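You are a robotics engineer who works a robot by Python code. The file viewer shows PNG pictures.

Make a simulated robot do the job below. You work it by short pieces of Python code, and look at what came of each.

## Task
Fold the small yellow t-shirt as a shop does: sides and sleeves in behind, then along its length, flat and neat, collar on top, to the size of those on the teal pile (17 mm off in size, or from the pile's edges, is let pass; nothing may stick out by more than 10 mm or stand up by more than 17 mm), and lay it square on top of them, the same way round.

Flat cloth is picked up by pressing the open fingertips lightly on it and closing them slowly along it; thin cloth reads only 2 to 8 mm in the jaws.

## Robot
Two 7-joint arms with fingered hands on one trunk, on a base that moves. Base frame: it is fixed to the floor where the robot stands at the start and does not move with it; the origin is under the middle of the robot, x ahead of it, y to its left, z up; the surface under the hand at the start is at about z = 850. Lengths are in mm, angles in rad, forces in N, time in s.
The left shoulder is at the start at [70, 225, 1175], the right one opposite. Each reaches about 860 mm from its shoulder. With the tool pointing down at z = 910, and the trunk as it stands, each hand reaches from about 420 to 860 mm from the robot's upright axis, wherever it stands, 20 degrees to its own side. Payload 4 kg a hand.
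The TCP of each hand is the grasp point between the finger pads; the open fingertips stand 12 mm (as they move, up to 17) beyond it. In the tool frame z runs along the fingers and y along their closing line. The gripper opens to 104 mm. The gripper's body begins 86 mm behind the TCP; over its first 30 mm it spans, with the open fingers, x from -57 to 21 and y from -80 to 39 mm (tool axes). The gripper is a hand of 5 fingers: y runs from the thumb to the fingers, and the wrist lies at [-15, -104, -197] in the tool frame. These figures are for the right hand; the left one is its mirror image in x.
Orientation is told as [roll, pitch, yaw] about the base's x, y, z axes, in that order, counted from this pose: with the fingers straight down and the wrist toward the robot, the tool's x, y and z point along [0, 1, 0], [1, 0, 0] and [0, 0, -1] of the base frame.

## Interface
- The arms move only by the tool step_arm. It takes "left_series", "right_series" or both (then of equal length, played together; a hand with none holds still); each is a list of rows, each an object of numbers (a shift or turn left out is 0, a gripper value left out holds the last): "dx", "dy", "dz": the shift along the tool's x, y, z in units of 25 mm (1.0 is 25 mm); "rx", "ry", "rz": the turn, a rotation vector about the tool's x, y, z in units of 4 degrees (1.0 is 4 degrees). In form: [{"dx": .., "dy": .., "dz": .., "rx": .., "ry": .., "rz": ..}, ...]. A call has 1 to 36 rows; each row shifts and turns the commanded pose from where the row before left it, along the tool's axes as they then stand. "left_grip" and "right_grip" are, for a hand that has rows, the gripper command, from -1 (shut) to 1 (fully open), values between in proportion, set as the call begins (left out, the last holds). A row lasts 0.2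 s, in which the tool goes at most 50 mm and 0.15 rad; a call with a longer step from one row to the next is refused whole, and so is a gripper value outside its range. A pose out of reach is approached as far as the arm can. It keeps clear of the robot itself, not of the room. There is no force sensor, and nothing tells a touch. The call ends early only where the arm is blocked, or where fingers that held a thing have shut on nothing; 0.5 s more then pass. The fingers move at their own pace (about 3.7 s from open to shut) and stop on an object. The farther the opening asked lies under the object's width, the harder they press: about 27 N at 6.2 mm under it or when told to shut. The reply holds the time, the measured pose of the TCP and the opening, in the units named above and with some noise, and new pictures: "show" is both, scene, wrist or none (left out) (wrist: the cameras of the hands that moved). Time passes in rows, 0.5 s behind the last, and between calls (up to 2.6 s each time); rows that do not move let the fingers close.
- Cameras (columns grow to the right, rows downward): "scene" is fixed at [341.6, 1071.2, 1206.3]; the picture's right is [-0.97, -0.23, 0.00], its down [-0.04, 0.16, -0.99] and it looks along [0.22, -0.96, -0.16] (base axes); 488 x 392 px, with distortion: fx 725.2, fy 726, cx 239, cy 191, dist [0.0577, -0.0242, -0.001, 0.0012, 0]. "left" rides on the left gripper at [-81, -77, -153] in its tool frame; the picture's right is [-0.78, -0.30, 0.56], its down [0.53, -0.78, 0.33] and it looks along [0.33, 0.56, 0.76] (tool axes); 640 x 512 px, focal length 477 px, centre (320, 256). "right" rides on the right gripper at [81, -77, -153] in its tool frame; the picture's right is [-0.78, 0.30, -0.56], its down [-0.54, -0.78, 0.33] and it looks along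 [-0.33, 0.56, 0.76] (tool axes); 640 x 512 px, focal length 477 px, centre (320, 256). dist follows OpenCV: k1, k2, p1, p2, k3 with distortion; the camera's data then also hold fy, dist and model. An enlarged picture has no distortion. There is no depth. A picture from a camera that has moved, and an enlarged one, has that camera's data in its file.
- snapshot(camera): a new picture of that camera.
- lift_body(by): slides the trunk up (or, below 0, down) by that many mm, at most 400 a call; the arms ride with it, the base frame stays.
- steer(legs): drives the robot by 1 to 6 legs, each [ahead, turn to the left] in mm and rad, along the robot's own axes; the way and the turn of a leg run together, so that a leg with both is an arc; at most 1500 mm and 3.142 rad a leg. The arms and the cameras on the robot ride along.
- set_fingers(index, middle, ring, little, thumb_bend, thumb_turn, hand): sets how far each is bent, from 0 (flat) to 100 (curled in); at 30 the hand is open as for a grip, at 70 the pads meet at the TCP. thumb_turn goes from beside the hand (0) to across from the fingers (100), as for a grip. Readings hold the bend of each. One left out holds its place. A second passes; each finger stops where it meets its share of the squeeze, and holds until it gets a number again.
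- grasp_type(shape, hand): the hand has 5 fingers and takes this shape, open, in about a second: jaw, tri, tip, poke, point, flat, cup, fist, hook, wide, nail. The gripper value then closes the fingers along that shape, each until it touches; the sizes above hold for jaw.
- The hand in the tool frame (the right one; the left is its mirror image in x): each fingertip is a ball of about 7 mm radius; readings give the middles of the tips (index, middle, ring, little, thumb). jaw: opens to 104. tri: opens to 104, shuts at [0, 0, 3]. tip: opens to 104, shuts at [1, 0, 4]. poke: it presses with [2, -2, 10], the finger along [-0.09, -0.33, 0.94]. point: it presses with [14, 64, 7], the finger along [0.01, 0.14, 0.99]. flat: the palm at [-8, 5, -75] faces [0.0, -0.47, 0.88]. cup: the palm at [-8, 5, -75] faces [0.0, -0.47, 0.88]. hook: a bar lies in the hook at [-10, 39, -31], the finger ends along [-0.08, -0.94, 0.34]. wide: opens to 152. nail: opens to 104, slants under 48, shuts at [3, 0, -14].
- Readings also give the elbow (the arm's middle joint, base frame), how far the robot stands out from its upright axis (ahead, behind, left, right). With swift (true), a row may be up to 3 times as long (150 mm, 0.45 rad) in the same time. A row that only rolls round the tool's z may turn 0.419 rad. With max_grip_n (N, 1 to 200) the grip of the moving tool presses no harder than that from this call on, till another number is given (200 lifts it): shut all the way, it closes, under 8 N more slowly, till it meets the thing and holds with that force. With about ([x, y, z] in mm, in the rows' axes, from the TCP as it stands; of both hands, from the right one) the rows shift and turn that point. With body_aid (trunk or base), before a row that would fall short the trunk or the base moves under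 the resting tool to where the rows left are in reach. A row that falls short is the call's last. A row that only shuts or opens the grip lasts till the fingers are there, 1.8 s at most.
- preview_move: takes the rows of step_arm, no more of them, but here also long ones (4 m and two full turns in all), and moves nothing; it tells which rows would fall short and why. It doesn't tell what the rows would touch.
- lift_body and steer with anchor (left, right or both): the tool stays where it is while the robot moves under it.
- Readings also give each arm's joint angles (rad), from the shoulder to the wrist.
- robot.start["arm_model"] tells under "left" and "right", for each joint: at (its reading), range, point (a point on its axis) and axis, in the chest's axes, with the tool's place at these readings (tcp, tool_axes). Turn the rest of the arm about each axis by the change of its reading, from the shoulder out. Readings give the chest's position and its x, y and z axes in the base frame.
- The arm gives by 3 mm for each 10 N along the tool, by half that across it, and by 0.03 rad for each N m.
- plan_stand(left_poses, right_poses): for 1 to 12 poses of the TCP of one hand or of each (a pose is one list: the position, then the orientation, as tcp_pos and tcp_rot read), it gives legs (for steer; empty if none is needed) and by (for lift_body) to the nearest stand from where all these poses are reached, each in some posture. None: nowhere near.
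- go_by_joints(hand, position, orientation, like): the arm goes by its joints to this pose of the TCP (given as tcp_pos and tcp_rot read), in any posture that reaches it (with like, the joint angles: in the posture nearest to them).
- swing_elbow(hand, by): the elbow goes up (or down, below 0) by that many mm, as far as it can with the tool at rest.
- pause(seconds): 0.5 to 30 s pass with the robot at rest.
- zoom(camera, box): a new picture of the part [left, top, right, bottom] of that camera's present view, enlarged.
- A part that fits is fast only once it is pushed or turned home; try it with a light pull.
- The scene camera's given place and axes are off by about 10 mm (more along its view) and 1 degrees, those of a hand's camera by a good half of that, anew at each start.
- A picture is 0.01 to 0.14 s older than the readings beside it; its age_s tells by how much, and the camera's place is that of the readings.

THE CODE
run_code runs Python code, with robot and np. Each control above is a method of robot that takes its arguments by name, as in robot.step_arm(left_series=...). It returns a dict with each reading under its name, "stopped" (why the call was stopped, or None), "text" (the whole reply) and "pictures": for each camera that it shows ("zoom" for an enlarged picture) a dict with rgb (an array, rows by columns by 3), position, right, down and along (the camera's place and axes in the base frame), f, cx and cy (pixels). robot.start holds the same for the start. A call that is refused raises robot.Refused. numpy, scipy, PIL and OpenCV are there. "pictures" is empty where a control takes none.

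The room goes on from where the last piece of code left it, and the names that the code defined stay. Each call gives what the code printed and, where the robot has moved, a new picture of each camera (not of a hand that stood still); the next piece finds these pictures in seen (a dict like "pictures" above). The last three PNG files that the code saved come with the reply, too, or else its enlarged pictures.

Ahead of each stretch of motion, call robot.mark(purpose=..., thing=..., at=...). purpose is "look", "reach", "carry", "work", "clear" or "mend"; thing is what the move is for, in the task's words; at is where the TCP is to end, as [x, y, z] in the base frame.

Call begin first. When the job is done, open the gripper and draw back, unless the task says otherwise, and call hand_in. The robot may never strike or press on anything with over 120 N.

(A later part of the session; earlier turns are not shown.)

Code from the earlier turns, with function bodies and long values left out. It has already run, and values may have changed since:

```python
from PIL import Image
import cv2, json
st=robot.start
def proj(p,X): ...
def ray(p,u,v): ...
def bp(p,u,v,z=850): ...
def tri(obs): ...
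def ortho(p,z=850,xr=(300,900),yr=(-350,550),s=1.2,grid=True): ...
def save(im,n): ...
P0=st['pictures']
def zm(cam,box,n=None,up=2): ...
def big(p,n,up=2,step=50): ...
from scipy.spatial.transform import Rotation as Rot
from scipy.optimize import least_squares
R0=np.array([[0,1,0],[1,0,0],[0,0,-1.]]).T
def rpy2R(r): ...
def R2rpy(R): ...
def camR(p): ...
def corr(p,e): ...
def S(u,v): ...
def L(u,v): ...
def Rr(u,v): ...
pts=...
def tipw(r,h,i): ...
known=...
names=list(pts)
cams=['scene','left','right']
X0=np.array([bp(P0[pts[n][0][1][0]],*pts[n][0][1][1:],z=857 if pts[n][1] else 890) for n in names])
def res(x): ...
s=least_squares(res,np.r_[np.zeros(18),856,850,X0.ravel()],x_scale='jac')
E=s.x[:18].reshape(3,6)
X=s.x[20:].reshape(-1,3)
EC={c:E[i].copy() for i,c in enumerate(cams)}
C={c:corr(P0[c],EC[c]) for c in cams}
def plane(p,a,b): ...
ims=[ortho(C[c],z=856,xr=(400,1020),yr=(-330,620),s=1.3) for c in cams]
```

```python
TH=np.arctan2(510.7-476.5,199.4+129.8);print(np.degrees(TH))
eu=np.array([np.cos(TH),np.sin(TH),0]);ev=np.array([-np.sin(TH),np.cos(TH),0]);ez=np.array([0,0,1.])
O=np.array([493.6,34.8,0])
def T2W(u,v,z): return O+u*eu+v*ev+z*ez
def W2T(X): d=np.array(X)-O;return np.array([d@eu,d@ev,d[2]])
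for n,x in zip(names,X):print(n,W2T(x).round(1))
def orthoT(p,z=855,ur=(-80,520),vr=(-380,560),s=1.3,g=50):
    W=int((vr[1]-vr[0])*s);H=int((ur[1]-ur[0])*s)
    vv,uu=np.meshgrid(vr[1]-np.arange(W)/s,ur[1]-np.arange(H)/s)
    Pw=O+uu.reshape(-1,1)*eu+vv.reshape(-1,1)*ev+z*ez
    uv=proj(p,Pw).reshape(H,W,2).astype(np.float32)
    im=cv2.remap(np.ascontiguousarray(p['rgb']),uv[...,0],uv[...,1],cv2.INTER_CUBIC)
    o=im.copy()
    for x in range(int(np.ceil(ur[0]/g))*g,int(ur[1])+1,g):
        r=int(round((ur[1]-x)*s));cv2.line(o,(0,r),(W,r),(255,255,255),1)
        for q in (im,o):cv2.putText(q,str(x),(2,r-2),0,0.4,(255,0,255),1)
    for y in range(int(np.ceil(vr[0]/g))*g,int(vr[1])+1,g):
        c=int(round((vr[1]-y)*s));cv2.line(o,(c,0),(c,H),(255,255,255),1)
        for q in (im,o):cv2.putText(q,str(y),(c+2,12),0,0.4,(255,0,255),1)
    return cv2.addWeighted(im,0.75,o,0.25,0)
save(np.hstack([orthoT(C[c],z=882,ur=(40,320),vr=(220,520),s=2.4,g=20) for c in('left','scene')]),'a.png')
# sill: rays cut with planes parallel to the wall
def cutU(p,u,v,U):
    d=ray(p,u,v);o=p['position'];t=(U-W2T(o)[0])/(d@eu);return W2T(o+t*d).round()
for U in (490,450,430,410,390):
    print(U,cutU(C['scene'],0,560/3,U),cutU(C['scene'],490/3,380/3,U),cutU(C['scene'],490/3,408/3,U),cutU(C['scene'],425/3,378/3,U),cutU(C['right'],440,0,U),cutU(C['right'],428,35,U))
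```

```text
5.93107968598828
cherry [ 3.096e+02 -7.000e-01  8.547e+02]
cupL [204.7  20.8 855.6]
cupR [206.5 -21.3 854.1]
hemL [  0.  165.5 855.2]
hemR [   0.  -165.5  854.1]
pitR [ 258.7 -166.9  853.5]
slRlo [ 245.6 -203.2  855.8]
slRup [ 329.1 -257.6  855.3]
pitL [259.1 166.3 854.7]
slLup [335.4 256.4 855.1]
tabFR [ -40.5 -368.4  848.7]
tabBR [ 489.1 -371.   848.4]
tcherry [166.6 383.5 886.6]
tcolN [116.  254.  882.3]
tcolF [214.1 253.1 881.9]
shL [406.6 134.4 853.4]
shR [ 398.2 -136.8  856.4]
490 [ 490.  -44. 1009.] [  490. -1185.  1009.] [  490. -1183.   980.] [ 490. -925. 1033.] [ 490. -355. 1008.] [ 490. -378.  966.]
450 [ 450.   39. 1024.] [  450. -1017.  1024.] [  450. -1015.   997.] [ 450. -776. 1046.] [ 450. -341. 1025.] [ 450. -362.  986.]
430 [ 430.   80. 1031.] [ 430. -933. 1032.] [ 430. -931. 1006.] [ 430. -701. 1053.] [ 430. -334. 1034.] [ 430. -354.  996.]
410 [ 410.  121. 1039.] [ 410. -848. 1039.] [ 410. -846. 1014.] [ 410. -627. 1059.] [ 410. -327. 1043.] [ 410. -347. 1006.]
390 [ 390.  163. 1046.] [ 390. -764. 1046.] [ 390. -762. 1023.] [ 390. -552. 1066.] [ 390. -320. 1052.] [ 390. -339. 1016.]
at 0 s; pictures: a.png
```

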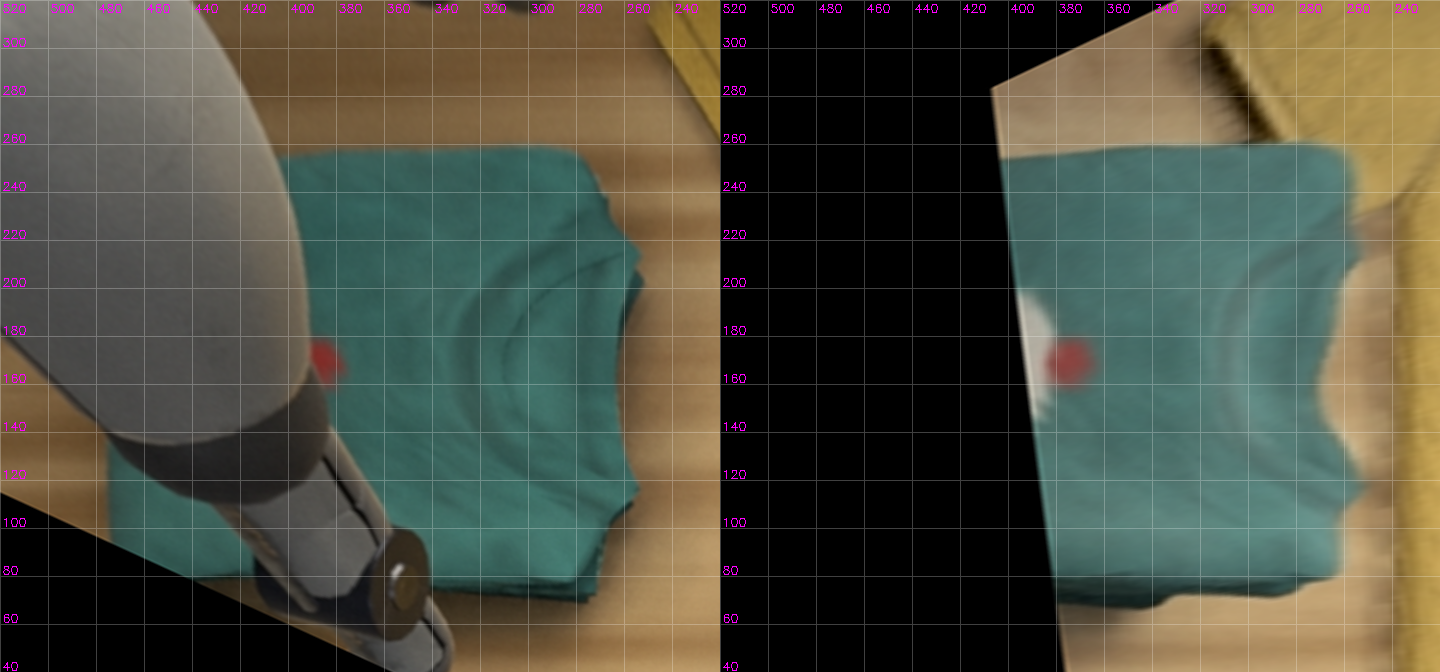

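```python
AM=st['arm_model']
def rotm(a,t):
    K=np.array([[0,-a[2],a[1]],[a[2],0,-a[0]],[-a[1],a[0],0]]);return np.eye(3)+np.sin(t)*K+(1-np.cos(t))*K@K
MM={h:dict(at=np.array(AM[h]['at']),rg=np.array(AM[h]['range']),pt=np.array(AM[h]['point']),ax=np.array([np.array(a)/np.linalg.norm(a) for a in AM[h]['axis']]),tcp=np.array(AM[h]['tcp']),R=np.array(AM[h]['tool_axes']).T) for h in('left','right')}
def fk(h,q):
    m=MM[h];R=np.eye(3);t=np.zeros(3);Ps=[];As=[]
    for i in range(7):
        Ps.append(R@m['pt'][i]+t);As.append(R@m['ax'][i])
        Ri=rotm(m['ax'][i],q[i]-m['at'][i]);t=t+R@(m['pt'][i]-Ri@m['pt'][i]);R=R@Ri
    return R@m['tcp']+t,R@m['R'],np.array(Ps),np.array(As)
def ik(h,p,R,q0,it=60,cen=0.0):
    m=MM[h];q=np.array(q0,float);lo,hi=m['rg'].T;mid=(lo+hi)/2;half=(hi-lo)/2
    for k in range(it):
        pp,RR,Ps,As=fk(h,q);e=np.r_[(p-pp)/200,Rot.from_matrix(R@RR.T).as_rotvec()]
        if np.abs(e).max()<1e-4 and (cen==0 or k>25):break
        J=np.vstack([np.cross(As,pp-Ps).T/200,As.T]);Ji=J.T@np.linalg.inv(J@J.T+1e-3*np.eye(6))
        dq=Ji@e
        if cen and k<it-10:
            g=-((q-mid)/half)**7;dq+=(np.eye(7)-np.linalg.pinv(J)@J)@g*cen
        dq*=min(1,0.4/max(np.abs(dq).max(),1e-9));q=np.clip(q+dq,lo,hi)
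    pp,RR,Ps,As=fk(h,q);return q,np.linalg.norm(p-pp),np.linalg.norm(Rot.from_matrix(R@RR.T).as_rotvec()),np.min(np.minimum(q-lo,hi-q)),Ps
def Rz(a):return rotm(ez,a)
d2r=np.pi/180
def HR(yaw,roll=0,pitch=0):
    # yaw in the table frame (deg); roll about the closing line (+: fingers point to the hand's left), pitch (+: fingers point back to the wrist's side)
    return Rz(TH+yaw*d2r)@rotm([0,1,0],pitch*d2r)@rotm([1,0,0],roll*d2r)@R0
def tochest(p,R,base):
    bx,by,bh,bz=base;B=Rz(bh);return B.T@(p-np.array([bx,by,bz])),B.T@R
def track(h,poses,base,q0=None,verb=True):
    q=MM[h]['at'] if q0 is None else q0;out=[]
    for p,R in poses:
        pc,Rc=tochest(p,R,base);q,ep,er,mg,Ps=ik(h,pc,Rc,q,cen=0.4);out.append((ep,er,mg))
        if verb: print(h,W2T(p).round(),'err %.1f %.3f margin %.2f'%(ep,er,mg),q.round(2),'elbow',W2T(Rz(base[2])@Ps[3]+[base[0],base[1],base[3]]).round())
    return q,out
print(W2T([0,0,0]))
base=(170,20,TH,1175)
print('fold 1, right side, turned -90')
track('right',[(T2W(405,-92,862),HR(90,-30)),(T2W(380,-40,1050),HR(80,-25)),(T2W(280,-130,1230),HR(45,-15)),(T2W(330,-190,1230),HR(0,-15)),(T2W(60,-190,870),HR(0,-15,-20))],base)
track('left',[(T2W(12,-92,862),HR(-90)),(T2W(0,30,1050),HR(-100)),(T2W(50,140,1230),HR(-135,0,20)),(T2W(330,200,1230),HR(-180,0,35)),(T2W(60,200,870),HR(-180,0,35))],base)
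print('left with +90')
track('left',[(T2W(12,-92,862),HR(45)),(T2W(12,-92,862),HR(90)),(T2W(0,30,1050),HR(80)),(T2W(50,140,1230),HR(45)),(T2W(330,200,1230),HR(0)),(T2W(60,200,870),HR(0,0,-20))],base)
print('left side first')
track('right',[(T2W(405,92,862),HR(90,-30))],base)
track('left',[(T2W(12,92,862),HR(45)),(T2W(12,92,862),HR(90))],base)
```

```text
[-494.55367238   16.39100762    0.        ]
fold 1, right side, turned -90
right [405. -92. 862.] err 0.0 0.000 margin 0.81 [ 1.18  0.41 -1.2   0.94  1.66 -0.84 -1.48] elbow [  36. -321. 1064.]
right [ 380.  -40. 1050.] err 0.0 0.000 margin 0.80 [ 1.5   0.4  -1.23  1.17  1.5  -1.08 -0.82] elbow [  57. -318. 1159.]
right [ 280. -130. 1230.] err 0.0 0.000 margin 0.61 [ 1.96  0.64 -1.36  1.47  1.56 -1.4   0.01] elbow [ 1.000e+00 -3.880e+02  1.283e+03]
right [ 330. -190. 1230.] err 0.0 0.000 margin 0.48 [ 2.11  0.5  -1.68  1.25  1.37 -1.52  0.62] elbow [   4. -348. 1327.]
right [  60. -190.  870.] err 16.0 0.044 margin 0.00 [ 0.42  0.92 -1.22  2.51 -0.35 -1.75  1.19] elbow [-160. -457.  981.]
left [ 12. -92. 862.] err 0.0 0.000 margin 0.52 [ 1.03  0.29 -1.43  1.99  1.05 -1.11  0.05] elbow [  24.  320. 1012.]
left [  -0.   30. 1050.] err 0.0 0.000 margin 0.28 [ 1.43  0.63 -1.15  2.24  1.78 -1.26 -0.14] elbow [  22.  423. 1144.]
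left [  50.  140. 1230.] err 0.0 0.000 margin 0.23 [ 2.17  0.62 -1.45  1.74  2.43 -1.78 -1.03] elbow [ -23.  419. 1335.]
left [ 330.  200. 1230.] err 0.0 0.000 margin 0.05 [ 2.1   0.19 -1.8   0.59  1.99 -1.96 -2.72] elbow [  32.  286. 1336.]
left [ 60. 200. 870.] err 0.0 0.000 margin 0.23 [ 1.47  0.87 -1.78  2.28  1.37 -1.4  -1.71] elbow [ -28.  484. 1149.]
left with +90
left [ 12. -92. 862.] err 0.0 0.000 margin 0.04 [ 1.57 -0.36 -1.93  1.7   1.35 -1.84  2.86] elbow [  48.  109. 1168.]
left [ 12. -92. 862.] err 55.2 0.144 margin 0.00 [ 1.92 -0.4  -2.21  1.42  2.18 -1.48  3.  ] elbow [  30.  100. 1266.]
left [  -0.   30. 1050.] err 0.0 0.000 margin 0.09 [ 2.59 -0.18 -2.07  1.96  2.4  -1.46  2.91] elbow [ -76.  167. 1443.]
left [  50.  140. 1230.] err 0.0 0.000 margin 0.19 [ 2.67  0.48 -1.83  2.02  2.01 -1.82  2.1 ] elbow [-111.  377. 1442.]
left [ 330.  200. 1230.] err 0.0 0.000 margin 0.59 [ 2.09  0.55 -1.63  1.25  1.5  -1.42  0.71] elbow [1.000e+00 3.990e+02 1.318e+03]
left [ 60. 200. 870.] err 29.1 0.070 margin 0.00 [ 0.62  1.07 -1.43  2.51 -0.24 -1.5   1.52] elbow [-148.  523. 1034.]
left side first
right [405.  92. 862.] err 0.0 0.000 margin 0.39 [ 1.27 -0.01 -1.35  0.65  1.59 -0.72 -1.29] elbow [  63. -182. 1081.]
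left [ 12.  92. 862.] err 0.0 0.000 margin 0.04 [ 1.59  0.16 -2.03  2.28  1.16 -1.85  2.96] elbow [  75.  277. 1172.]
left [ 12.  92. 862.] err 11.5 0.080 margin 0.00 [ 2.31 -0.4  -2.54  2.02  2.34 -0.89  3.  ] elbow [ -22.  104. 1365.]
at 0 s; pictures: none, as the robot has not moved
```

```python
def pose(p,R): return [float(x) for x in np.r_[p,R2rpy(R)]]
for (u,v) in [(400,-96),(440,-96),(470,-96),(470,200)]:
  for hr in [HR(90,0),HR(150,0)]:
    try:
        r=robot.plan_stand(right_poses=[pose(T2W(u,v,865),hr)])
        print(u,v,r['text'])
    except Exception as e: print(e)
r=robot.plan_stand(right_poses=[pose(T2W(395,-96,865),HR(90,-25)),pose(T2W(90,470,900),HR(90,0,30))],left_poses=[pose(T2W(14,-96,865),HR(-90)),pose(T2W(240,470,900),HR(-90,0,-30))]);print(r['text'])
a=orthoT(C['left'],ur=(330,470),vr=(-40,280),s=3,g=20);b=orthoT(C['scene'],ur=(330,470),vr=(-200,120),s=3,g=20);c=orthoT(C['right'],ur=(330,470),vr=(-280,40),s=3,g=20)
save(np.vstack([a,b,c]),'a.png')
```

```text
400 -96 legs: [[375.0, 0.0]]
by: 0.0
400 -96 legs: [[0.0, 0.166], [456.2, 0.0], [0.0, -0.166]]
by: 0.0
440 -96 legs: [[0.0, 0.166], [456.2, 0.0], [0.0, -0.166]]
by: 0.0
440 -96 legs: [[0.0, 0.166], [456.2, 0.0], [0.0, 0.096]]
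by: 0.0
470 -96 legs: [[0.0, 0.166], [456.2, 0.0], [0.0, -0.166]]
by: 0.0
470 -96 legs: [[0.0, 0.321], [474.3, 0.0], [0.0, -0.059]]
by: 0.0
470 200 legs: [[0.0, 0.464], [503.1, 0.0], [0.0, -0.464]]
by: 0.0
470 200 legs: [[0.0, 0.588], [540.8, 0.0], [0.0, -0.326]]
by: 0.0
legs: None
by: None
at 0 s; pictures: scene, a.png
```

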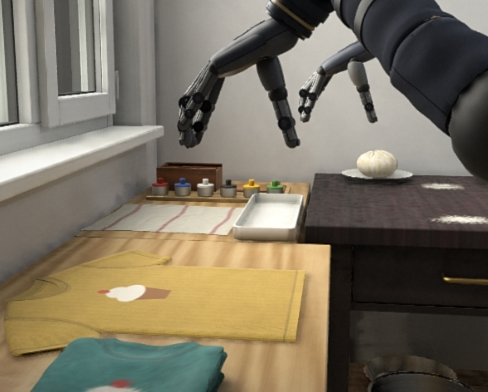

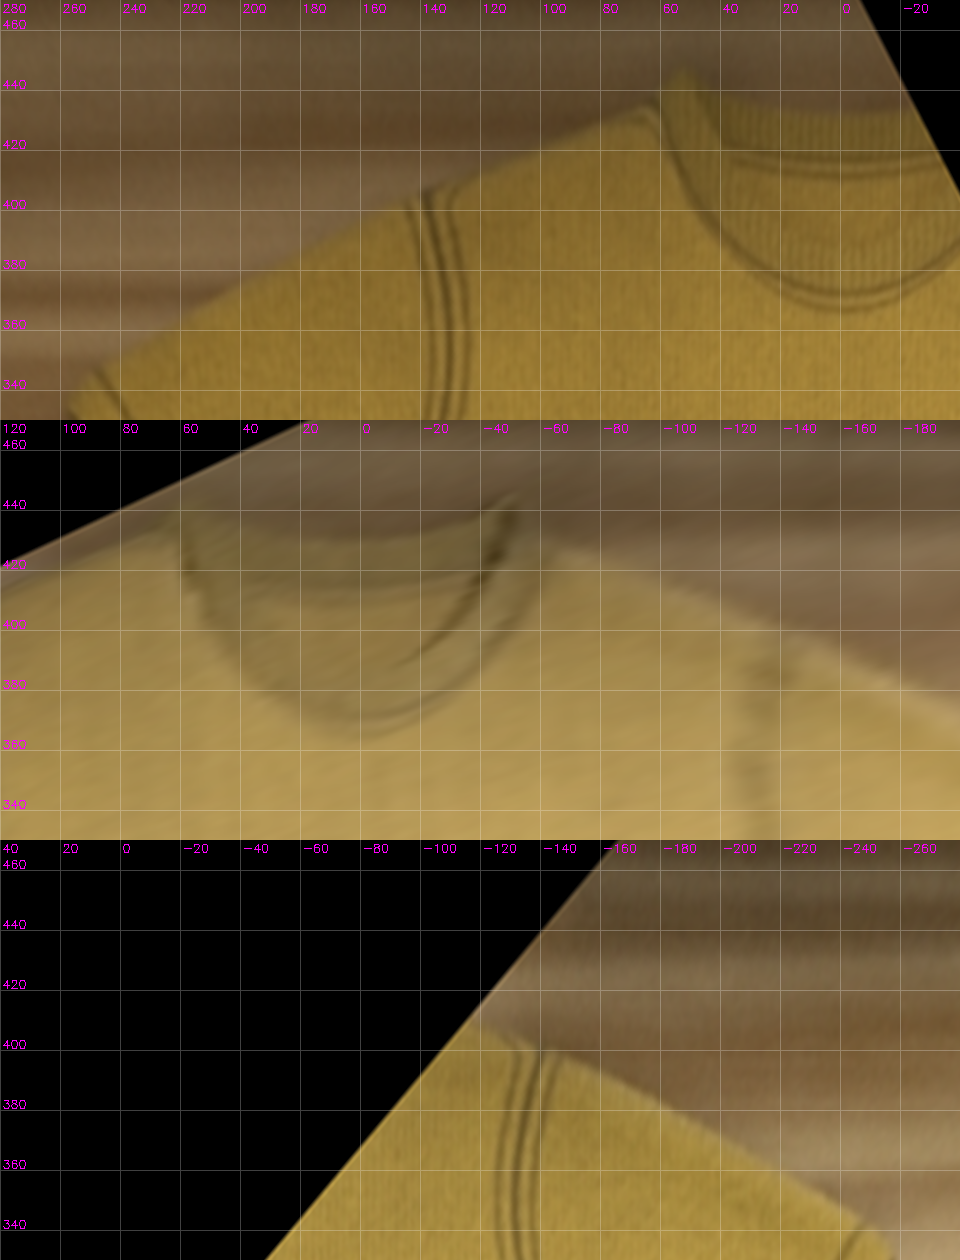

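```python
from scipy.spatial.transform import Slerp
def dense(keys,n=5):
    out=[keys[0]]
    for (p0,R0_),(p1,R1_) in zip(keys[:-1],keys[1:]):
        rv=Rot.from_matrix(R1_@R0_.T).as_rotvec()
        for k in range(1,n+1): out.append((p0+(p1-p0)*k/n,Rot.from_rotvec(rv*k/n).as_matrix()@R0_))
    return out
def line(cu,cv,z,phi,Lh=190.5):
    d=np.array([np.cos(phi*d2r),np.sin(phi*d2r)])*Lh
    return T2W(cu-d[0],cv-d[1],z),T2W(cu+d[0],cv+d[1],z)
def f1keys():
    Lk=[];Rk=[]
    for cu,cv,z,phi,pl in [(204.5,-96,862,0,0),(180,-90,1000,-8,0),(190,-50,1230,-30,15),(230,0,1240,-70,35),(230,12,1200,-90,40),(150,12,950,-90,35),(88,12,870,-90,30)]:
        a,b=line(cu,cv,z,phi);Lk.append((a,HR(-90+phi,0,pl)));Rk.append((b,HR(90+phi,-22,-pl*0.7)))
    return Lk,Rk
def plan_eval(ub,vb,hd,bz=1175,verb=False):
    b=T2W(ub,vb,0);base=(b[0],b[1],TH+hd*d2r,bz);o={}
    Lk,Rk=f1keys()
    P={'f1':(Lk,Rk),
       'f2':([(T2W(262,200,865),HR(0)),(T2W(170,200,970),HR(0)),(T2W(245,200,875),HR(0,0,25))],[(T2W(262,-180,865),HR(0)),(T2W(100,-180,1040),HR(0)),(T2W(245,-180,875),HR(0,0,25))]),
       'f3 Lfar':([(T2W(240,0,865),HR(-90)),(T2W(240,-100,1100),HR(-90)),(T2W(240,250,1130),HR(-90)),(T2W(240,460,905),HR(-90,0,-25))],[(T2W(93,0,865),HR(90)),(T2W(93,-100,1100),HR(90)),(T2W(93,250,1130),HR(90)),(T2W(93,460,905),HR(90,0,25))]),
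       'f3 Rfar':([(T2W(93,0,865),HR(-90)),(T2W(93,-100,1100),HR(-90)),(T2W(93,250,1130),HR(-90)),(T2W(93,460,905),HR(-90,0,-25))],[(T2W(240,0,865),HR(90)),(T2W(240,-100,1100),HR(90)),(T2W(240,250,1130),HR(90)),(T2W(240,460,905),HR(90,0,25))])}
    s=f'{ub} {vb} {hd} {bz}: '
    for k,(a,c) in P.items():
        s+=k+' '
        for h,keys in(('left',a),('right',c)):
            q,out=track(h,dense(keys,2),base,verb=verb);out=np.array(out);s+='%s %.0f/%.2f '%(h[0],out[:,0].max(),out[:,2].min())
        s+='| '
    print(s)
for a in [(-325,20,0),(-325,100,0),(-325,150,0),(-325,150,15),(-325,240,0),(-290,150,10),(-290,200,5),(-290,200,5,1250)]: plan_eval(*a)
```

```text
-325 20 0 1175: f1 l 0/0.19 r 0/0.07 | f2 l 0/0.30 r 0/0.07 | f3 Lfar l 24/0.05 r 472/0.00 | f3 Rfar l 0/0.32 r 372/0.00 | 
-325 100 0 1175: f1 l 0/0.21 r 0/0.02 | f2 l 0/0.36 r 0/0.11 | f3 Lfar l 0/0.18 r 292/0.00 | f3 Rfar l 0/0.39 r 333/0.00 | 
-325 150 0 1175: f1 l 0/0.21 r 0/0.04 | f2 l 0/0.43 r 0/0.17 | f3 Lfar l 59/0.00 r 160/0.00 | f3 Rfar l 0/0.24 r 217/0.00 | 
-325 150 15 1175: f1 l 0/0.01 r 39/0.00 | f2 l 0/0.33 r 0/0.05 | f3 Lfar l 346/0.00 r 0/0.11 | f3 Rfar l 50/0.00 r 76/0.14 | 
-325 240 0 1175: f1 l 0/0.00 r 0/0.14 | f2 l 0/0.50 r 0/0.34 | f3 Lfar l 586/0.00 r 0/0.06 | f3 Rfar l 39/0.00 r 146/0.00 | 
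-290 150 10 1175: f1 l 0/0.11 r 63/0.00 | f2 l 0/0.46 r 6/0.00 | f3 Lfar l 171/0.00 r 7/0.00 | f3 Rfar l 0/0.06 r 80/0.00 | 
-290 200 5 1175: f1 l 0/0.04 r 20/0.00 | f2 l 0/0.49 r 0/0.12 | f3 Lfar l 403/0.00 r 0/0.05 | f3 Rfar l 0/0.00 r 200/0.00 | 
-290 200 5 1250: f1 l 0/0.05 r 0/0.02 | f2 l 0/0.47 r 0/0.10 | f3 Lfar l 187/0.00 r 0/0.04 | f3 Rfar l 0/0.01 r 191/0.00 |
at 0 s; pictures: none, as the robot has not moved
```

```python
def ik2(h,p,R,q0,w=0.02):
    m=MM[h];lo,hi=m['rg'].T;q0=np.clip(np.array(q0,float),lo+1e-3,hi-1e-3)
    def f(q):
        pp,RR,Ps,As=fk(h,q);mg=np.minimum(q-lo,hi-q)
        return np.r_[(pp-p)/20,Rot.from_matrix(RR@R.T).as_rotvec()*10,np.maximum(0,0.6-mg)**2*0.5,(q-q0)*w]
    q=least_squares(f,q0,bounds=(lo,hi),xtol=1e-4,ftol=1e-5).x
    pp,RR,Ps,As=fk(h,q);mg=np.minimum(q-lo,hi-q)
    return q,np.linalg.norm(p-pp),np.linalg.norm(Rot.from_matrix(R@RR.T).as_rotvec()),mg.min(),Ps
def track(h,poses,base,q0=None,verb=True):
    q=MM[h]['at'] if q0 is None else q0;out=[]
    for p,R in poses:
        pc,Rc=tochest(p,R,base);q,ep,er,mg,Ps=ik2(h,pc,Rc,q);out.append((ep,er,mg))
        if verb: print(h,W2T(p).round(),'err %.1f %.3f margin %.2f'%(ep,er,mg),q.round(2),'elbow',W2T(Rz(base[2])@Ps[3]+[base[0],base[1],base[3]]).round())
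    return q,out
for a in [(-325,20,0),(-325,100,0),(-325,150,0),(-325,150,15),(-325,240,0),(-325,240,0,1250),(-290,150,10),(-290,200,5),(-290,200,5,1250),(-325,200,10,1250)]: plan_eval(*a)
```

```text
-325 20 0 1175: f1 l 0/0.33 r 0/0.05 | f2 l 0/0.30 r 0/0.08 | f3 Lfar l 8/0.09 r 100/0.00 | f3 Rfar l 0/0.36 r 125/0.00 | 
-325 100 0 1175: f1 l 0/0.35 r 0/0.02 | f2 l 0/0.36 r 0/0.11 | f3 Lfar l 0/0.19 r 57/0.00 | f3 Rfar l 0/0.41 r 81/0.00 | 
-325 150 0 1175: f1 l 0/0.29 r 0/0.04 | f2 l 0/0.43 r 0/0.17 | f3 Lfar l 4/0.00 r 33/0.00 | f3 Rfar l 0/0.26 r 58/0.00 | 
-325 150 15 1175: f1 l 0/0.01 r 25/0.00 | f2 l 0/0.33 r 0/0.05 | f3 Lfar l 47/0.00 r 0/0.11 | f3 Rfar l 11/0.00 r 17/0.00 | 
-325 240 0 1175: f1 l 0/0.01 r 0/0.14 | f2 l 0/0.50 r 0/0.34 | f3 Lfar l 37/0.00 r 0/0.06 | f3 Rfar l 7/0.00 r 22/0.00 | 
-325 240 0 1250: f1 l 1/0.00 r 9/0.11 | f2 l 0/0.47 r 0/0.32 | f3 Lfar l 35/0.00 r 0/0.05 | f3 Rfar l 5/0.00 r 26/0.00 | 
-290 150 10 1175: f1 l 0/0.11 r 40/0.00 | f2 l 0/0.46 r 2/0.00 | f3 Lfar l 21/0.00 r 1/0.00 | f3 Rfar l 0/0.07 r 21/0.00 | 
-290 200 5 1175: f1 l 0/0.04 r 12/0.00 | f2 l 0/0.49 r 0/0.12 | f3 Lfar l 26/0.00 r 0/0.05 | f3 Rfar l 0/0.01 r 15/0.00 | 
-290 200 5 1250: f1 l 0/0.05 r 0/0.02 | f2 l 0/0.50 r 0/0.10 | f3 Lfar l 24/0.00 r 0/0.04 | f3 Rfar l 0/0.01 r 18/0.00 | 
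-325 200 10 1250: f1 l 9/0.00 r 0/0.08 | f2 l 0/0.30 r 0/0.16 | f3 Lfar l 51/0.00 r 0/0.15 | f3 Rfar l 18/0.00 r 15/0.00 |
at 0 s; pictures: none, as the robot has not moved
```

```python
def B(ub,vb,hd,bz=1175):
    b=T2W(ub,vb,0);return (b[0],b[1],TH+hd*d2r,bz)
def f1keys(u1=125):
    Lk=[];Rk=[]
    for cu,cv,z,phi,pl in [(204.5,-96,862,0,0),(180,-90,1000,-8,0),(200,-50,1230,-30,15),(250,0,1240,-70,35),(260,12,1200,-90,40),(u1+60,12,950,-90,35),(u1,12,870,-90,30)]:
        a,b=line(cu,cv,z,phi);Lk.append((a,HR(-90+phi,0,pl)));Rk.append((b,HR(90+phi,-22,-pl*0.7)))
    return Lk,Rk
Lk,Rk=f1keys()
for base in [B(-325,100,0),B(-320,120,0,1225)]:
    track('left',Lk,base);track('right',Rk,base)
base=B(-325,100,0)
print('f3 pickup')
track('left',[(T2W(130,0,865),HR(-90)),(T2W(130,-120,1100),HR(-90))],base);track('right',[(T2W(280,0,865),HR(90)),(T2W(280,-120,1100),HR(90))],base)
print('f3 end')
for base in [B(-290,125,35),B(-300,115,25)]:
    track('left',[(T2W(93,250,1130),HR(-90)),(T2W(93,460,905),HR(-90,0,-25))],base);track('right',[(T2W(240,250,1130),HR(90)),(T2W(240,460,905),HR(90,0,20))],base)
```

```text
left [ 14. -96. 862.] err 0.0 0.000 margin 0.44 [ 1.12  0.04 -1.51  1.75  1.06 -1.04  0.12] elbow [  43.  318. 1032.]
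left [  -9.  -63. 1000.] err 0.0 0.000 margin 0.50 [ 1.42  0.09 -1.37  1.93  1.43 -1.16  0.1 ] elbow [  72.  336. 1129.]
left [  35.   45. 1230.] err 0.0 0.000 margin 0.46 [ 2.12  0.2  -1.38  1.52  2.34 -1.55 -0.61] elbow [  22.  371. 1349.]
left [ 185.  179. 1240.] err 0.0 0.000 margin 0.34 [ 2.45  0.24 -2.03  1.29  2.46 -1.67 -1.9 ] elbow [ -40.  385. 1419.]
left [ 260.  202. 1200.] err 0.0 0.000 margin 0.44 [ 2.34  0.27 -2.09  1.23  2.31 -1.57 -2.36] elbow [ -16.  395. 1393.]
left [185. 202. 950.] err 0.0 0.000 margin 0.52 [ 1.93  0.45 -2.04  1.78  1.88 -1.23 -1.95] elbow [  33.  453. 1274.]
left [125. 202. 870.] err 0.0 0.000 margin 0.54 [ 1.73  0.49 -2.03  1.9   1.72 -1.19 -1.81] elbow [  42.  464. 1214.]
right [395. -96. 862.] err 0.0 0.000 margin 0.74 [ 1.11  0.41 -0.82  0.77  1.5  -1.19 -1.62] elbow [  27. -242. 1049.]
right [ 369. -117. 1000.] err 0.0 0.000 margin 0.69 [ 1.21  0.59 -0.79  1.16  1.45 -1.32 -1.18] elbow [  14. -296. 1087.]
right [ 365. -145. 1230.] err 0.0 0.000 margin 0.57 [ 1.57  0.61 -0.73  1.16  1.37 -1.44 -0.69] elbow [  23. -303. 1190.]
right [ 315. -179. 1240.] err 0.0 0.000 margin 0.54 [ 1.42  0.8  -0.71  1.77  0.8  -1.47  0.24] elbow [ -16. -352. 1155.]
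right [ 260. -179. 1200.] err 0.0 0.000 margin 0.45 [ 1.92  0.96 -1.5   2.06  0.74 -1.56  0.97] elbow [ -63. -385. 1245.]
right [ 185. -178.  950.] err 0.1 0.000 margin 0.16 [ 1.54  1.06 -1.93  2.35  0.16 -1.55  1.46] elbow [ -77. -404. 1163.]
right [ 125. -179.  870.] err 0.1 0.000 margin 0.12 [ 1.18  1.09 -1.87  2.39 -0.09 -1.61  1.5 ] elbow [ -99. -408. 1104.]
left [ 14. -96. 862.] err 0.0 0.000 margin 0.38 [ 1.02 -0.02 -1.56  1.63  0.98 -0.98  0.07] elbow [  31.  319. 1053.]
left [  -9.  -63. 1000.] err 0.0 0.000 margin 0.45 [ 1.36  0.05 -1.48  1.88  1.33 -1.07  0.11] elbow [  73.  341. 1157.]
left [  35.   45. 1230.] err 0.0 0.000 margin 0.50 [ 1.96  0.16 -1.32  1.61  2.18 -1.51 -0.51] elbow [  52.  377. 1356.]
left [ 185.  179. 1240.] err 0.0 0.000 margin 0.43 [ 2.35  0.25 -1.97  1.41  2.37 -1.57 -1.79] elbow [ -15.  409. 1449.]
left [ 260.  202. 1200.] err 0.0 0.000 margin 0.52 [ 2.25  0.28 -2.03  1.34  2.21 -1.49 -2.25] elbow [   6.  419. 1420.]
left [185. 202. 950.] err 0.0 0.000 margin 0.53 [ 1.81  0.4  -2.04  1.75  1.77 -1.18 -1.88] elbow [  55.  456. 1290.]
left [125. 202. 870.] err 0.0 0.000 margin 0.54 [ 1.6   0.42 -2.03  1.84  1.61 -1.16 -1.76] elbow [  59.  463. 1225.]
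right [395. -96. 862.] err 0.0 0.000 margin 0.63 [ 1.05  0.39 -0.79  0.66  1.52 -1.15 -1.77] elbow [  27. -218. 1084.]
right [ 369. -117. 1000.] err 0.0 0.000 margin 0.74 [ 1.1   0.62 -0.76  1.17  1.45 -1.27 -1.26] elbow [   3. -286. 1112.]
right [ 365. -145. 1230.] err 0.0 0.000 margin 0.61 [ 1.42  0.68 -0.67  1.27  1.36 -1.4  -0.71] elbow [  13. -304. 1201.]
right [ 315. -179. 1240.] err 0.0 0.000 margin 0.56 [ 1.18  0.81 -0.54  1.86  0.72 -1.44  0.19] elbow [ -27. -338. 1152.]
right [ 260. -179. 1200.] err 0.0 0.000 margin 0.37 [ 1.58  1.04 -1.26  2.14  0.58 -1.57  0.92] elbow [ -66. -380. 1232.]
right [ 185. -178.  950.] err 0.0 0.000 margin 0.22 [ 1.06  1.13 -1.57  2.29 -0.05 -1.47  1.35] elbow [-112. -395. 1148.]
right [ 125. -179.  870.] err 0.0 0.000 margin 0.23 [ 0.85  1.13 -1.66  2.29 -0.26 -1.49  1.48] elbow [-131. -394. 1118.]
f3 pickup
left [130.  -0. 865.] err 0.0 0.000 margin 0.65 [ 1.03  0.25 -1.24  1.62  1.27 -1.15 -0.37] elbow [  27.  388. 1014.]
left [ 130. -120. 1100.] err 0.0 0.000 margin 0.33 [ 1.8  -0.07 -1.49  1.27  1.92 -1.07 -0.23] elbow [  63.  281. 1253.]
right [280.   0. 865.] err 0.0 0.000 margin 0.62 [ 1.05  0.41 -0.92  1.13  1.52 -1.38 -1.07] elbow [  19. -243. 1032.]
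right [ 280. -120. 1100.] err 0.0 0.000 margin 0.46 [ 1.73  0.68 -1.45  1.06  2.17 -1.55 -1.12] elbow [   9. -318. 1220.]
f3 end
left [  93.  250. 1130.] err 0.0 0.000 margin 0.49 [ 1.61  0.09 -1.14  1.51  2.01 -1.5  -0.67] elbow [ -98.  547. 1197.]
left [ 93. 460. 905.] err 0.0 0.000 margin 0.47 [ 1.21  0.46 -1.33  1.09  2.33 -1.53 -1.64] elbow [-200.  618. 1071.]
right [ 240.  250. 1130.] err 0.0 0.000 margin 0.52 [ 1.44  0.95 -0.91  1.83  1.7  -1.49 -0.07] elbow [ 213. -114. 1161.]
right [240. 460. 905.] err 0.0 0.000 margin 0.60 [ 1.35  0.2  -1.31  1.03  1.32 -1.35 -0.17] elbow [ 185.  127. 1109.]
left [  93.  250. 1130.] err 0.0 0.000 margin 0.49 [ 1.57  0.31 -1.09  1.64  1.99 -1.52 -0.58] elbow [ -77.  559. 1184.]
left [ 93. 460. 905.] err 0.0 0.000 margin 0.50 [ 1.1   0.71 -1.19  1.24  2.3  -1.51 -1.6 ] elbow [-202.  631. 1063.]
right [ 240.  250. 1130.] err 0.0 0.000 margin 0.52 [ 1.49  0.64 -0.97  1.61  1.64 -1.49 -0.16] elbow [ 185. -110. 1165.]
right [240. 460. 905.] err 0.1 0.001 margin 0.18 [ 1.48 -0.22 -1.54  0.48  1.62 -1.24 -0.46] elbow [ 107.  157. 1146.]
at 0 s; pictures: none, as the robot has not moved
```

```python
def simlegs(legs,x,y,h):
    for d,a in legs:
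        if abs(a)<1e-6: x+=d*np.cos(h);y+=d*np.sin(h)
        else: r=d/a;x+=r*(np.sin(h+a)-np.sin(h));y-=r*(np.cos(h+a)-np.cos(h));h+=a
    return np.array([x,y,h])
tg=np.array(B(-325,100,0)[:3])
def mk(x): return [[45,x[0]],[x[1],0],[45,tg[2]-x[0]]]
s=least_squares(lambda x:simlegs(mk(x),0,0,0)[:2]-tg[:2],[0.6,100]);legs=[[float(a),float(b)] for a,b in mk(s.x)];print(legs,tg)
robot.mark(purpose='reach',thing='yellow t-shirt',at=[float(x) for x in T2W(14,-96,865)])
r=robot.steer(legs=legs);print(r['text'])
```

```text
[[45.0, 0.7141119320659077], [103.32700660110885, 0.0], [45.0, -0.6105950633472609]] [1.60006545e+02 1.00681762e+02 1.03516869e-01]
t: 5.3
left_tcp_pos: [665.0, 419.6, 1120.9]
left_tcp_rot: [-0.002, 0.002, 0.101]
left_opening: 103.6
left_shape: jaw
left_bend: [30.0, 30.0, 30.0, 30.0, 30.0, 97.0]
left_fingertips: [[-5.7, 57.9, 2.7], [11.4, 58.8, 4.1], [27.7, 59.6, -0.7], [42.8, 57.2, -18.9], [0.7, -59.2, 1.9]]
left_joint angles: [1.424, 0.988, -0.906, 1.96, 1.183, -1.688, 0.81]
left_elbow: [376.0, 617.0, 1159.0]
right_tcp_pos: [647.2, -51.0, 1115.7]
right_tcp_rot: [-0.002, 0.0, 0.098]
right_opening: 103.6
right_shape: jaw
right_bend: [30.0, 30.0, 30.0, 30.0, 30.0, 97.0]
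right_fingertips: [[6.1, 57.3, 3.4], [-11.0, 59.2, 4.1], [-27.7, 59.4, -0.4], [-42.6, 57.1, -19.8], [-1.1, -59.4, 2.3]]
right_joint angles: [1.494, 0.925, -0.967, 2.208, 1.23, -1.805, 1.114]
right_elbow: [490.0, -347.0, 1171.0]
trunk travel left (down, up): [-670.0, 270.0]
robot x, y, heading: [161.6, 101.7, 0.101]
stands out: [610.0, 270.0, 570.0, 550.0]
chest position: [161.6, 101.6, 1175.4]
chest axes: [[0.995, 0.0997, -0.0001], [-0.0997, 0.995, -0.0003], [0.0001, 0.0003, 1.0]]
at 5 s; pictures: scene, right, left
```

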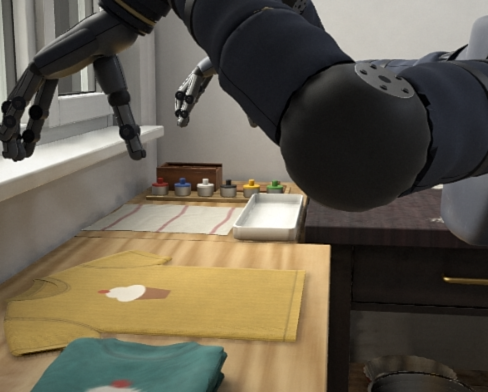

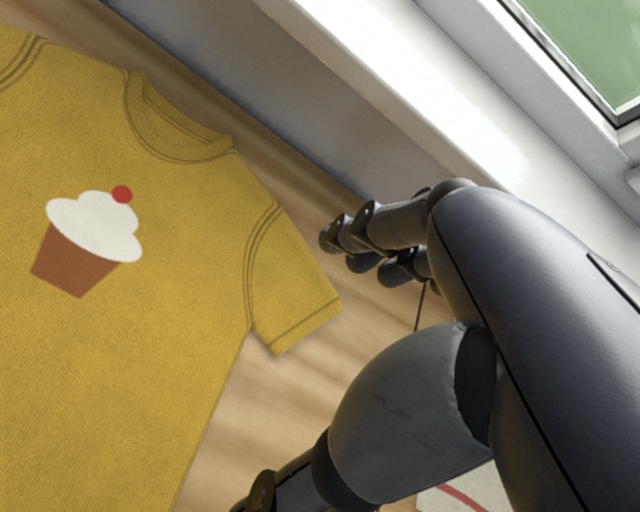

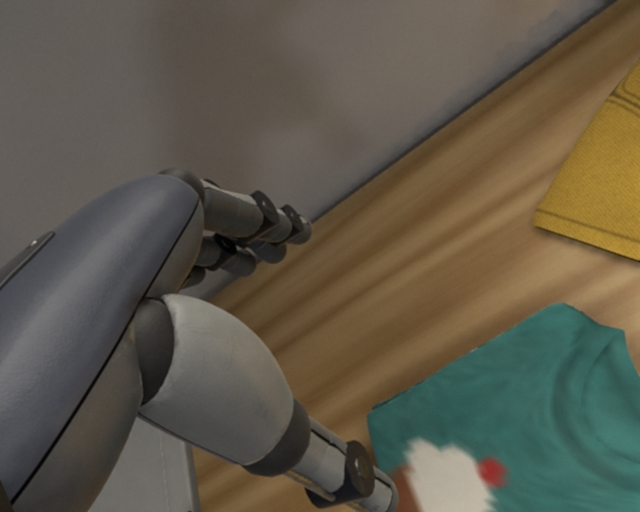

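```python
P1={k:dict(v) for k,v in seen.items()};r1=r
def CC(p,c): return corr(p,EC[c])
save(orthoT(CC(P1['left'],'left'),z=882,ur=(0,520),vr=(100,800),s=1.7),'a.png')
save(orthoT(CC(P1['right'],'right'),ur=(0,520),vr=(-380,260),s=1.9),'b.png')
big(P1['right'],'c.png')
```

```text
at 5 s; pictures: a.png, b.png, c.png
```

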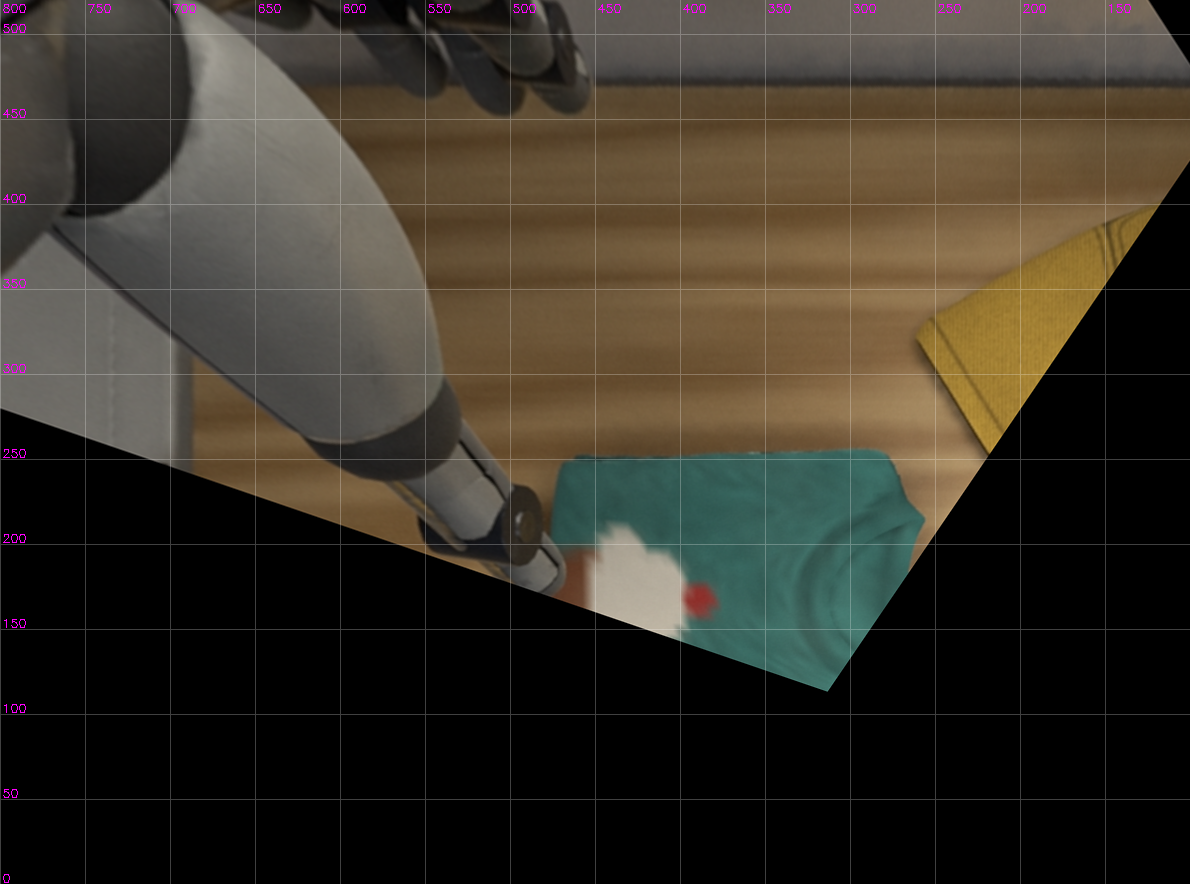

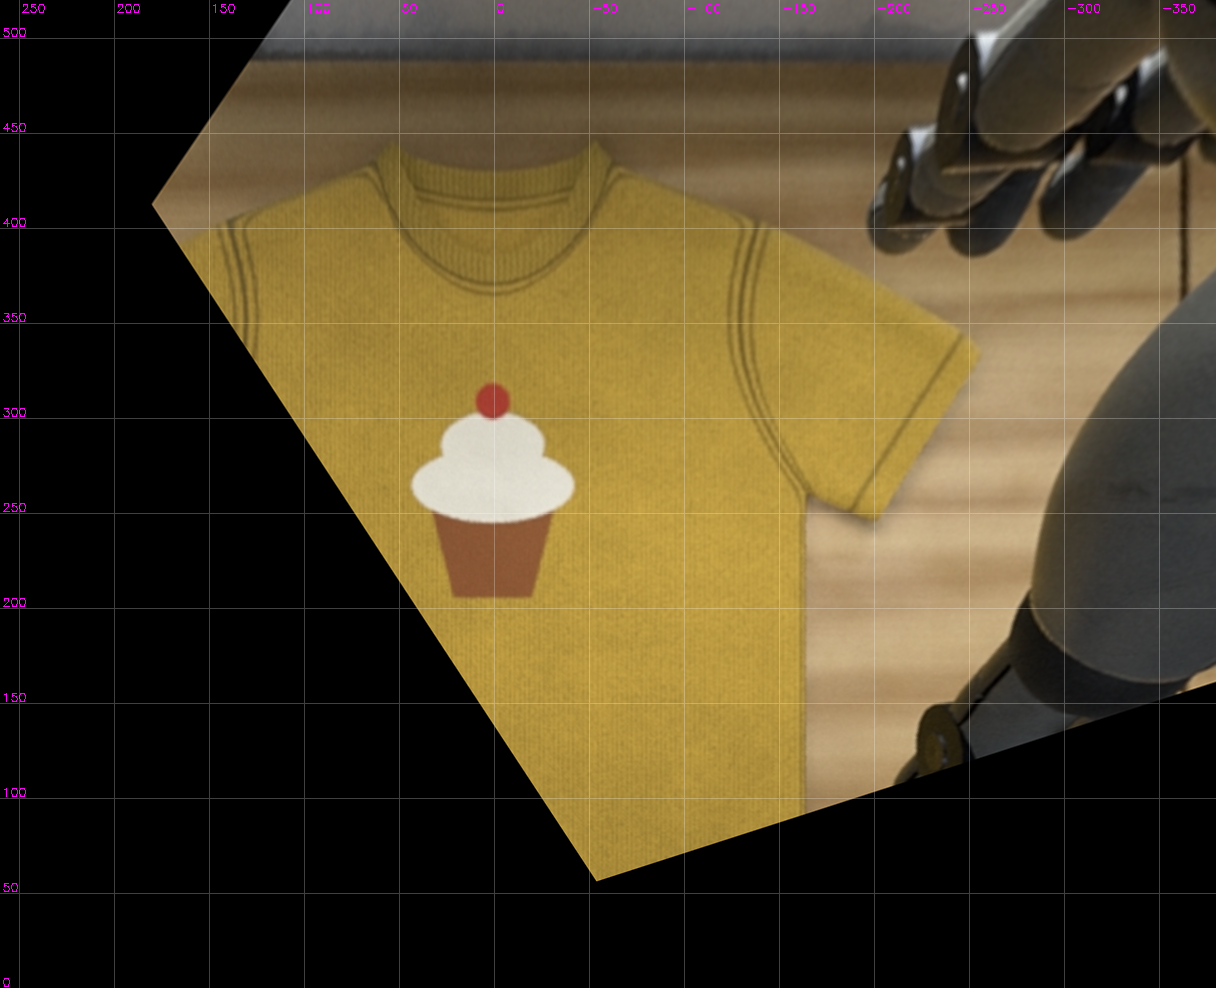

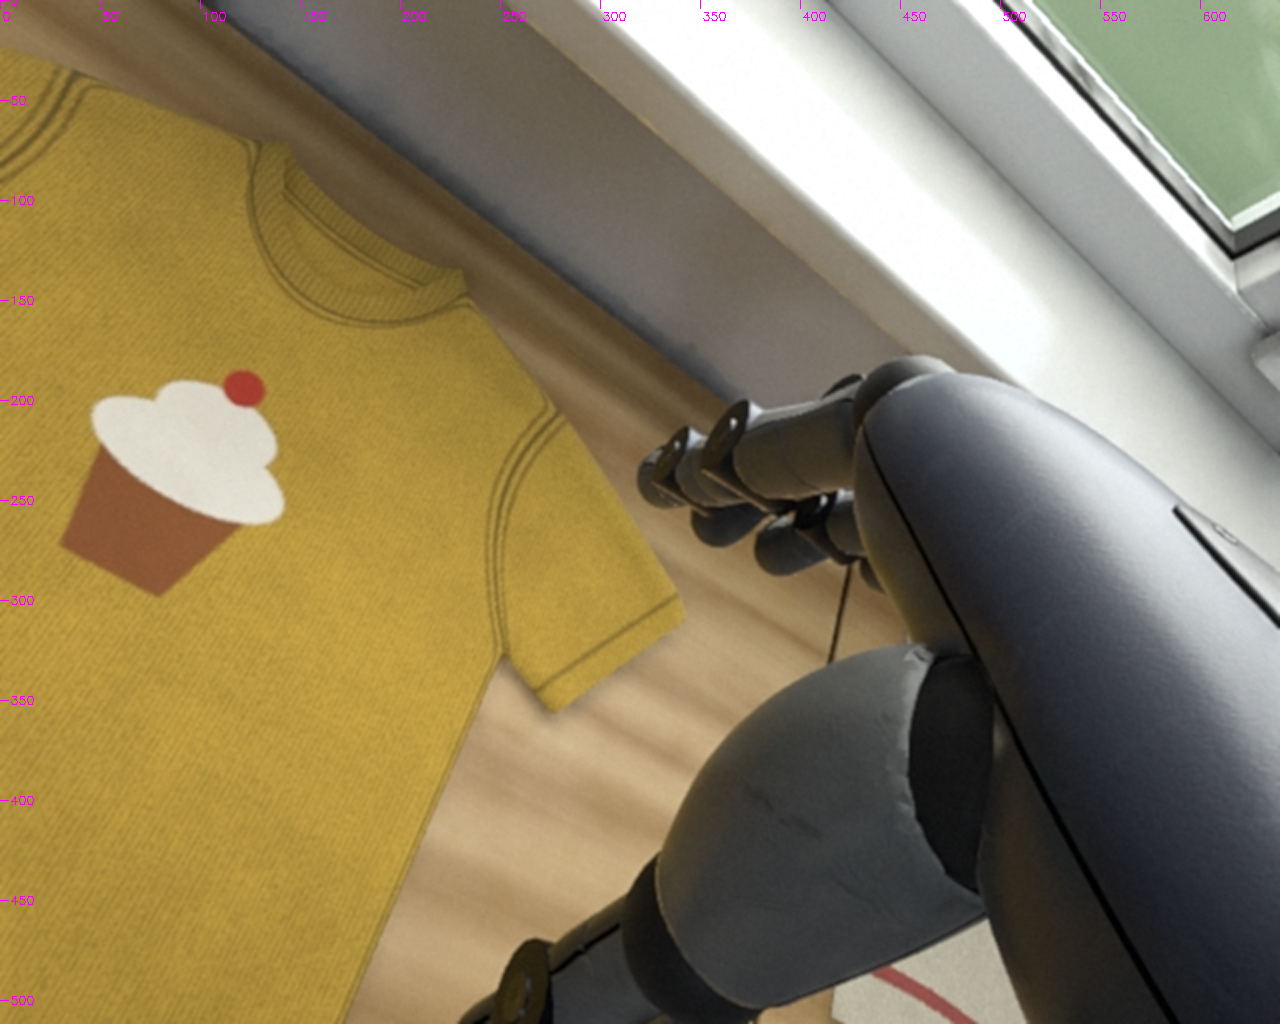

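```python
for nm,a,b in [('sill low',((262,10),(462,180)),((428,35),(640,213))),('sill top',((285,0),(495,180)),((444,0),(640,186)))]:
    n1,d1=plane(CC(P1['right'],'right'),*a);n2,d2=plane(C['right'],*b)
    for v in (-300,-100): print(nm,W2T(np.linalg.solve([n1,n2,ev],[d1,d2,v+O@ev])).round())
from scipy.interpolate import PchipInterpolator, CubicSpline
H2=('left','right')
def meas(r,h): return np.array(r[h+'_tcp_pos'],float),rpy2R(r[h+'_tcp_rot'])
CMD={h:meas(r1,h) for h in H2}
def torows(cur,poses):
    p,R=cur;rows=[]
    for p1,R1 in poses:
        d=R.T@(p1-p)/25;w=Rot.from_matrix(R.T@R1).as_rotvec()/(4*d2r)
        rows.append(dict(zip(('dx','dy','dz','rx','ry','rz'),[float(x) for x in np.r_[d,w]])));p,R=p1,R1
    return rows
def rowmax(rows): return max(np.linalg.norm([r['dx'],r['dy'],r['dz']])*25 for r in rows),max(np.linalg.norm([r['rx'],r['ry'],r['rz']])*4*d2r for r in rows)
def ease(n,a=0.25):
    t=(np.arange(n)+.5)/n;v=np.minimum(1,np.minimum(t,1-t)/a);v=np.cumsum(v);return v/v[-1]
def par2pose(x): return T2W(*x[:3]),HR(*x[3:6])
def pose2par(p,R,yawref=0):
    M=Rz(-TH)@R@R0.T;y,pi_,ro=Rot.from_matrix(M).as_euler('ZYX',degrees=True);y+=360*round((yawref-y)/360)
    return np.r_[W2T(p),y,ro,pi_]
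def spl(keys,ts,n,a=0.25):
    f=PchipInterpolator(ts,np.array(keys,float));return f(ts[0]+(ts[-1]-ts[0])*ease(n,a))
LOG=[]
def report(r):
    print('t',r['t'],'stopped',r['stopped'])
    for h in H2:
        p,R=meas(r,h);c=pose2par(*CMD[h]);m=pose2par(p,R,c[3])
        print(h,'meas',m.round(1),'meas-cmd',(m-c).round(1),'open',r[h+'_opening'],'q',np.round(r[h+'_joint angles'],2).tolist())
def go(left=None,right=None,lg=None,rg=None,preview=False,**kw):
    a={}
    for h,ps,g in(('left',left,lg),('right',right,rg)):
        if ps is None: continue
        ps=[par2pose(x) if not isinstance(x,tuple) else x for x in ps]
        a[h+'_series']=torows(CMD[h],ps);a['_'+h]=ps[-1]
        if preview: print(h,len(ps),np.round(rowmax(a[h+'_series']),3))
        elif g is not None: a[h+'_grip']=float(g)
    ends={h:a.pop('_'+h) for h in H2 if '_'+h in a}
    if preview: print(robot.preview_move(**a)['text']);return
    r=robot.step_arm(**a,**kw);CMD.update(ends);LOG.append(r);report(r)
    if r['stopped']: print(r['text'])
    return r
def G(mm): return mm/104*2-1
def cur(h,yawref=0): return pose2par(*CMD[h],yawref)
np.set_printoptions(suppress=True,linewidth=160)
print(cur('left'),cur('right'))
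n=18
La=spl([cur('left'),[70,60,1030,-60,0,0],[14,-96,905,-90,0,0]],[0,.55,1],n)
Ra=spl([cur('right'),[310,-100,1020,60,-18,0],[397,-96,905,90,-25,0]],[0,.55,1],n)
go(La,Ra,preview=True)
```

```text
sill low [ 552. -300.  931.]
sill low [ 569. -100.  918.]
sill top [ 456. -300. 1026.]
sill top [ 435. -100. 1036.]
[ 210.24466931  365.02901121 1120.9          -0.14420596   -0.11459156    0.11459156] [ 143.91187222 -101.21251421 1115.7          -0.31609329   -0.11459156    0.        ]
left 18 [50.603  0.153]
right 18 [26.915  0.162]
every row is in reach
left fingertips at the last pose, as now bent (base frame): [[517.0, -117.0, 901.0], [534.0, -117.0, 900.0], [551.0, -116.0, 904.0], [566.0, -111.0, 923.0], [511.0, 0.0, 902.0]]
right fingertips at the last pose, as now bent (base frame): [[888.0, 38.0, 900.0], [904.0, 40.0, 906.0], [917.0, 42.0, 917.0], [923.0, 40.0, 940.0], [905.0, -78.0, 903.0]]
at 5 s; pictures: scene
```

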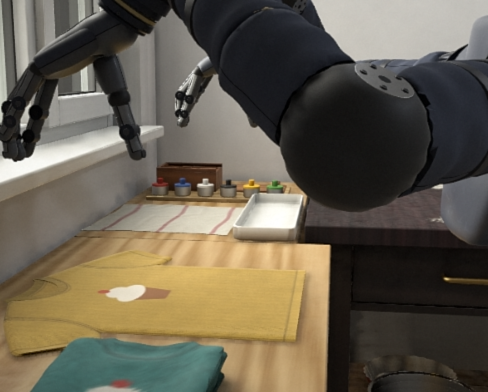

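```python
outs=[]
for p in (C['right'],CC(P1['right'],'right'),C['scene']):
    im=np.ascontiguousarray(p['rgb']).copy()
    for (u,z,col) in [(428,1032,(255,0,0)),(428,1006,(0,0,255)),(490,1032,(0,255,0)),(490,850,(255,0,255))]:
        uv=proj(p,[T2W(u,v,z) for v in np.arange(-900,200,20)])
        for a in uv:
            if abs(a).max()<2000: cv2.circle(im,(int(a[0]),int(a[1])),1,col,-1)
    outs.append(im)
save(np.hstack(outs[:2]),'a.png');save(outs[2],'b.png')
```

```text
at 5 s; pictures: a.png, b.png
```

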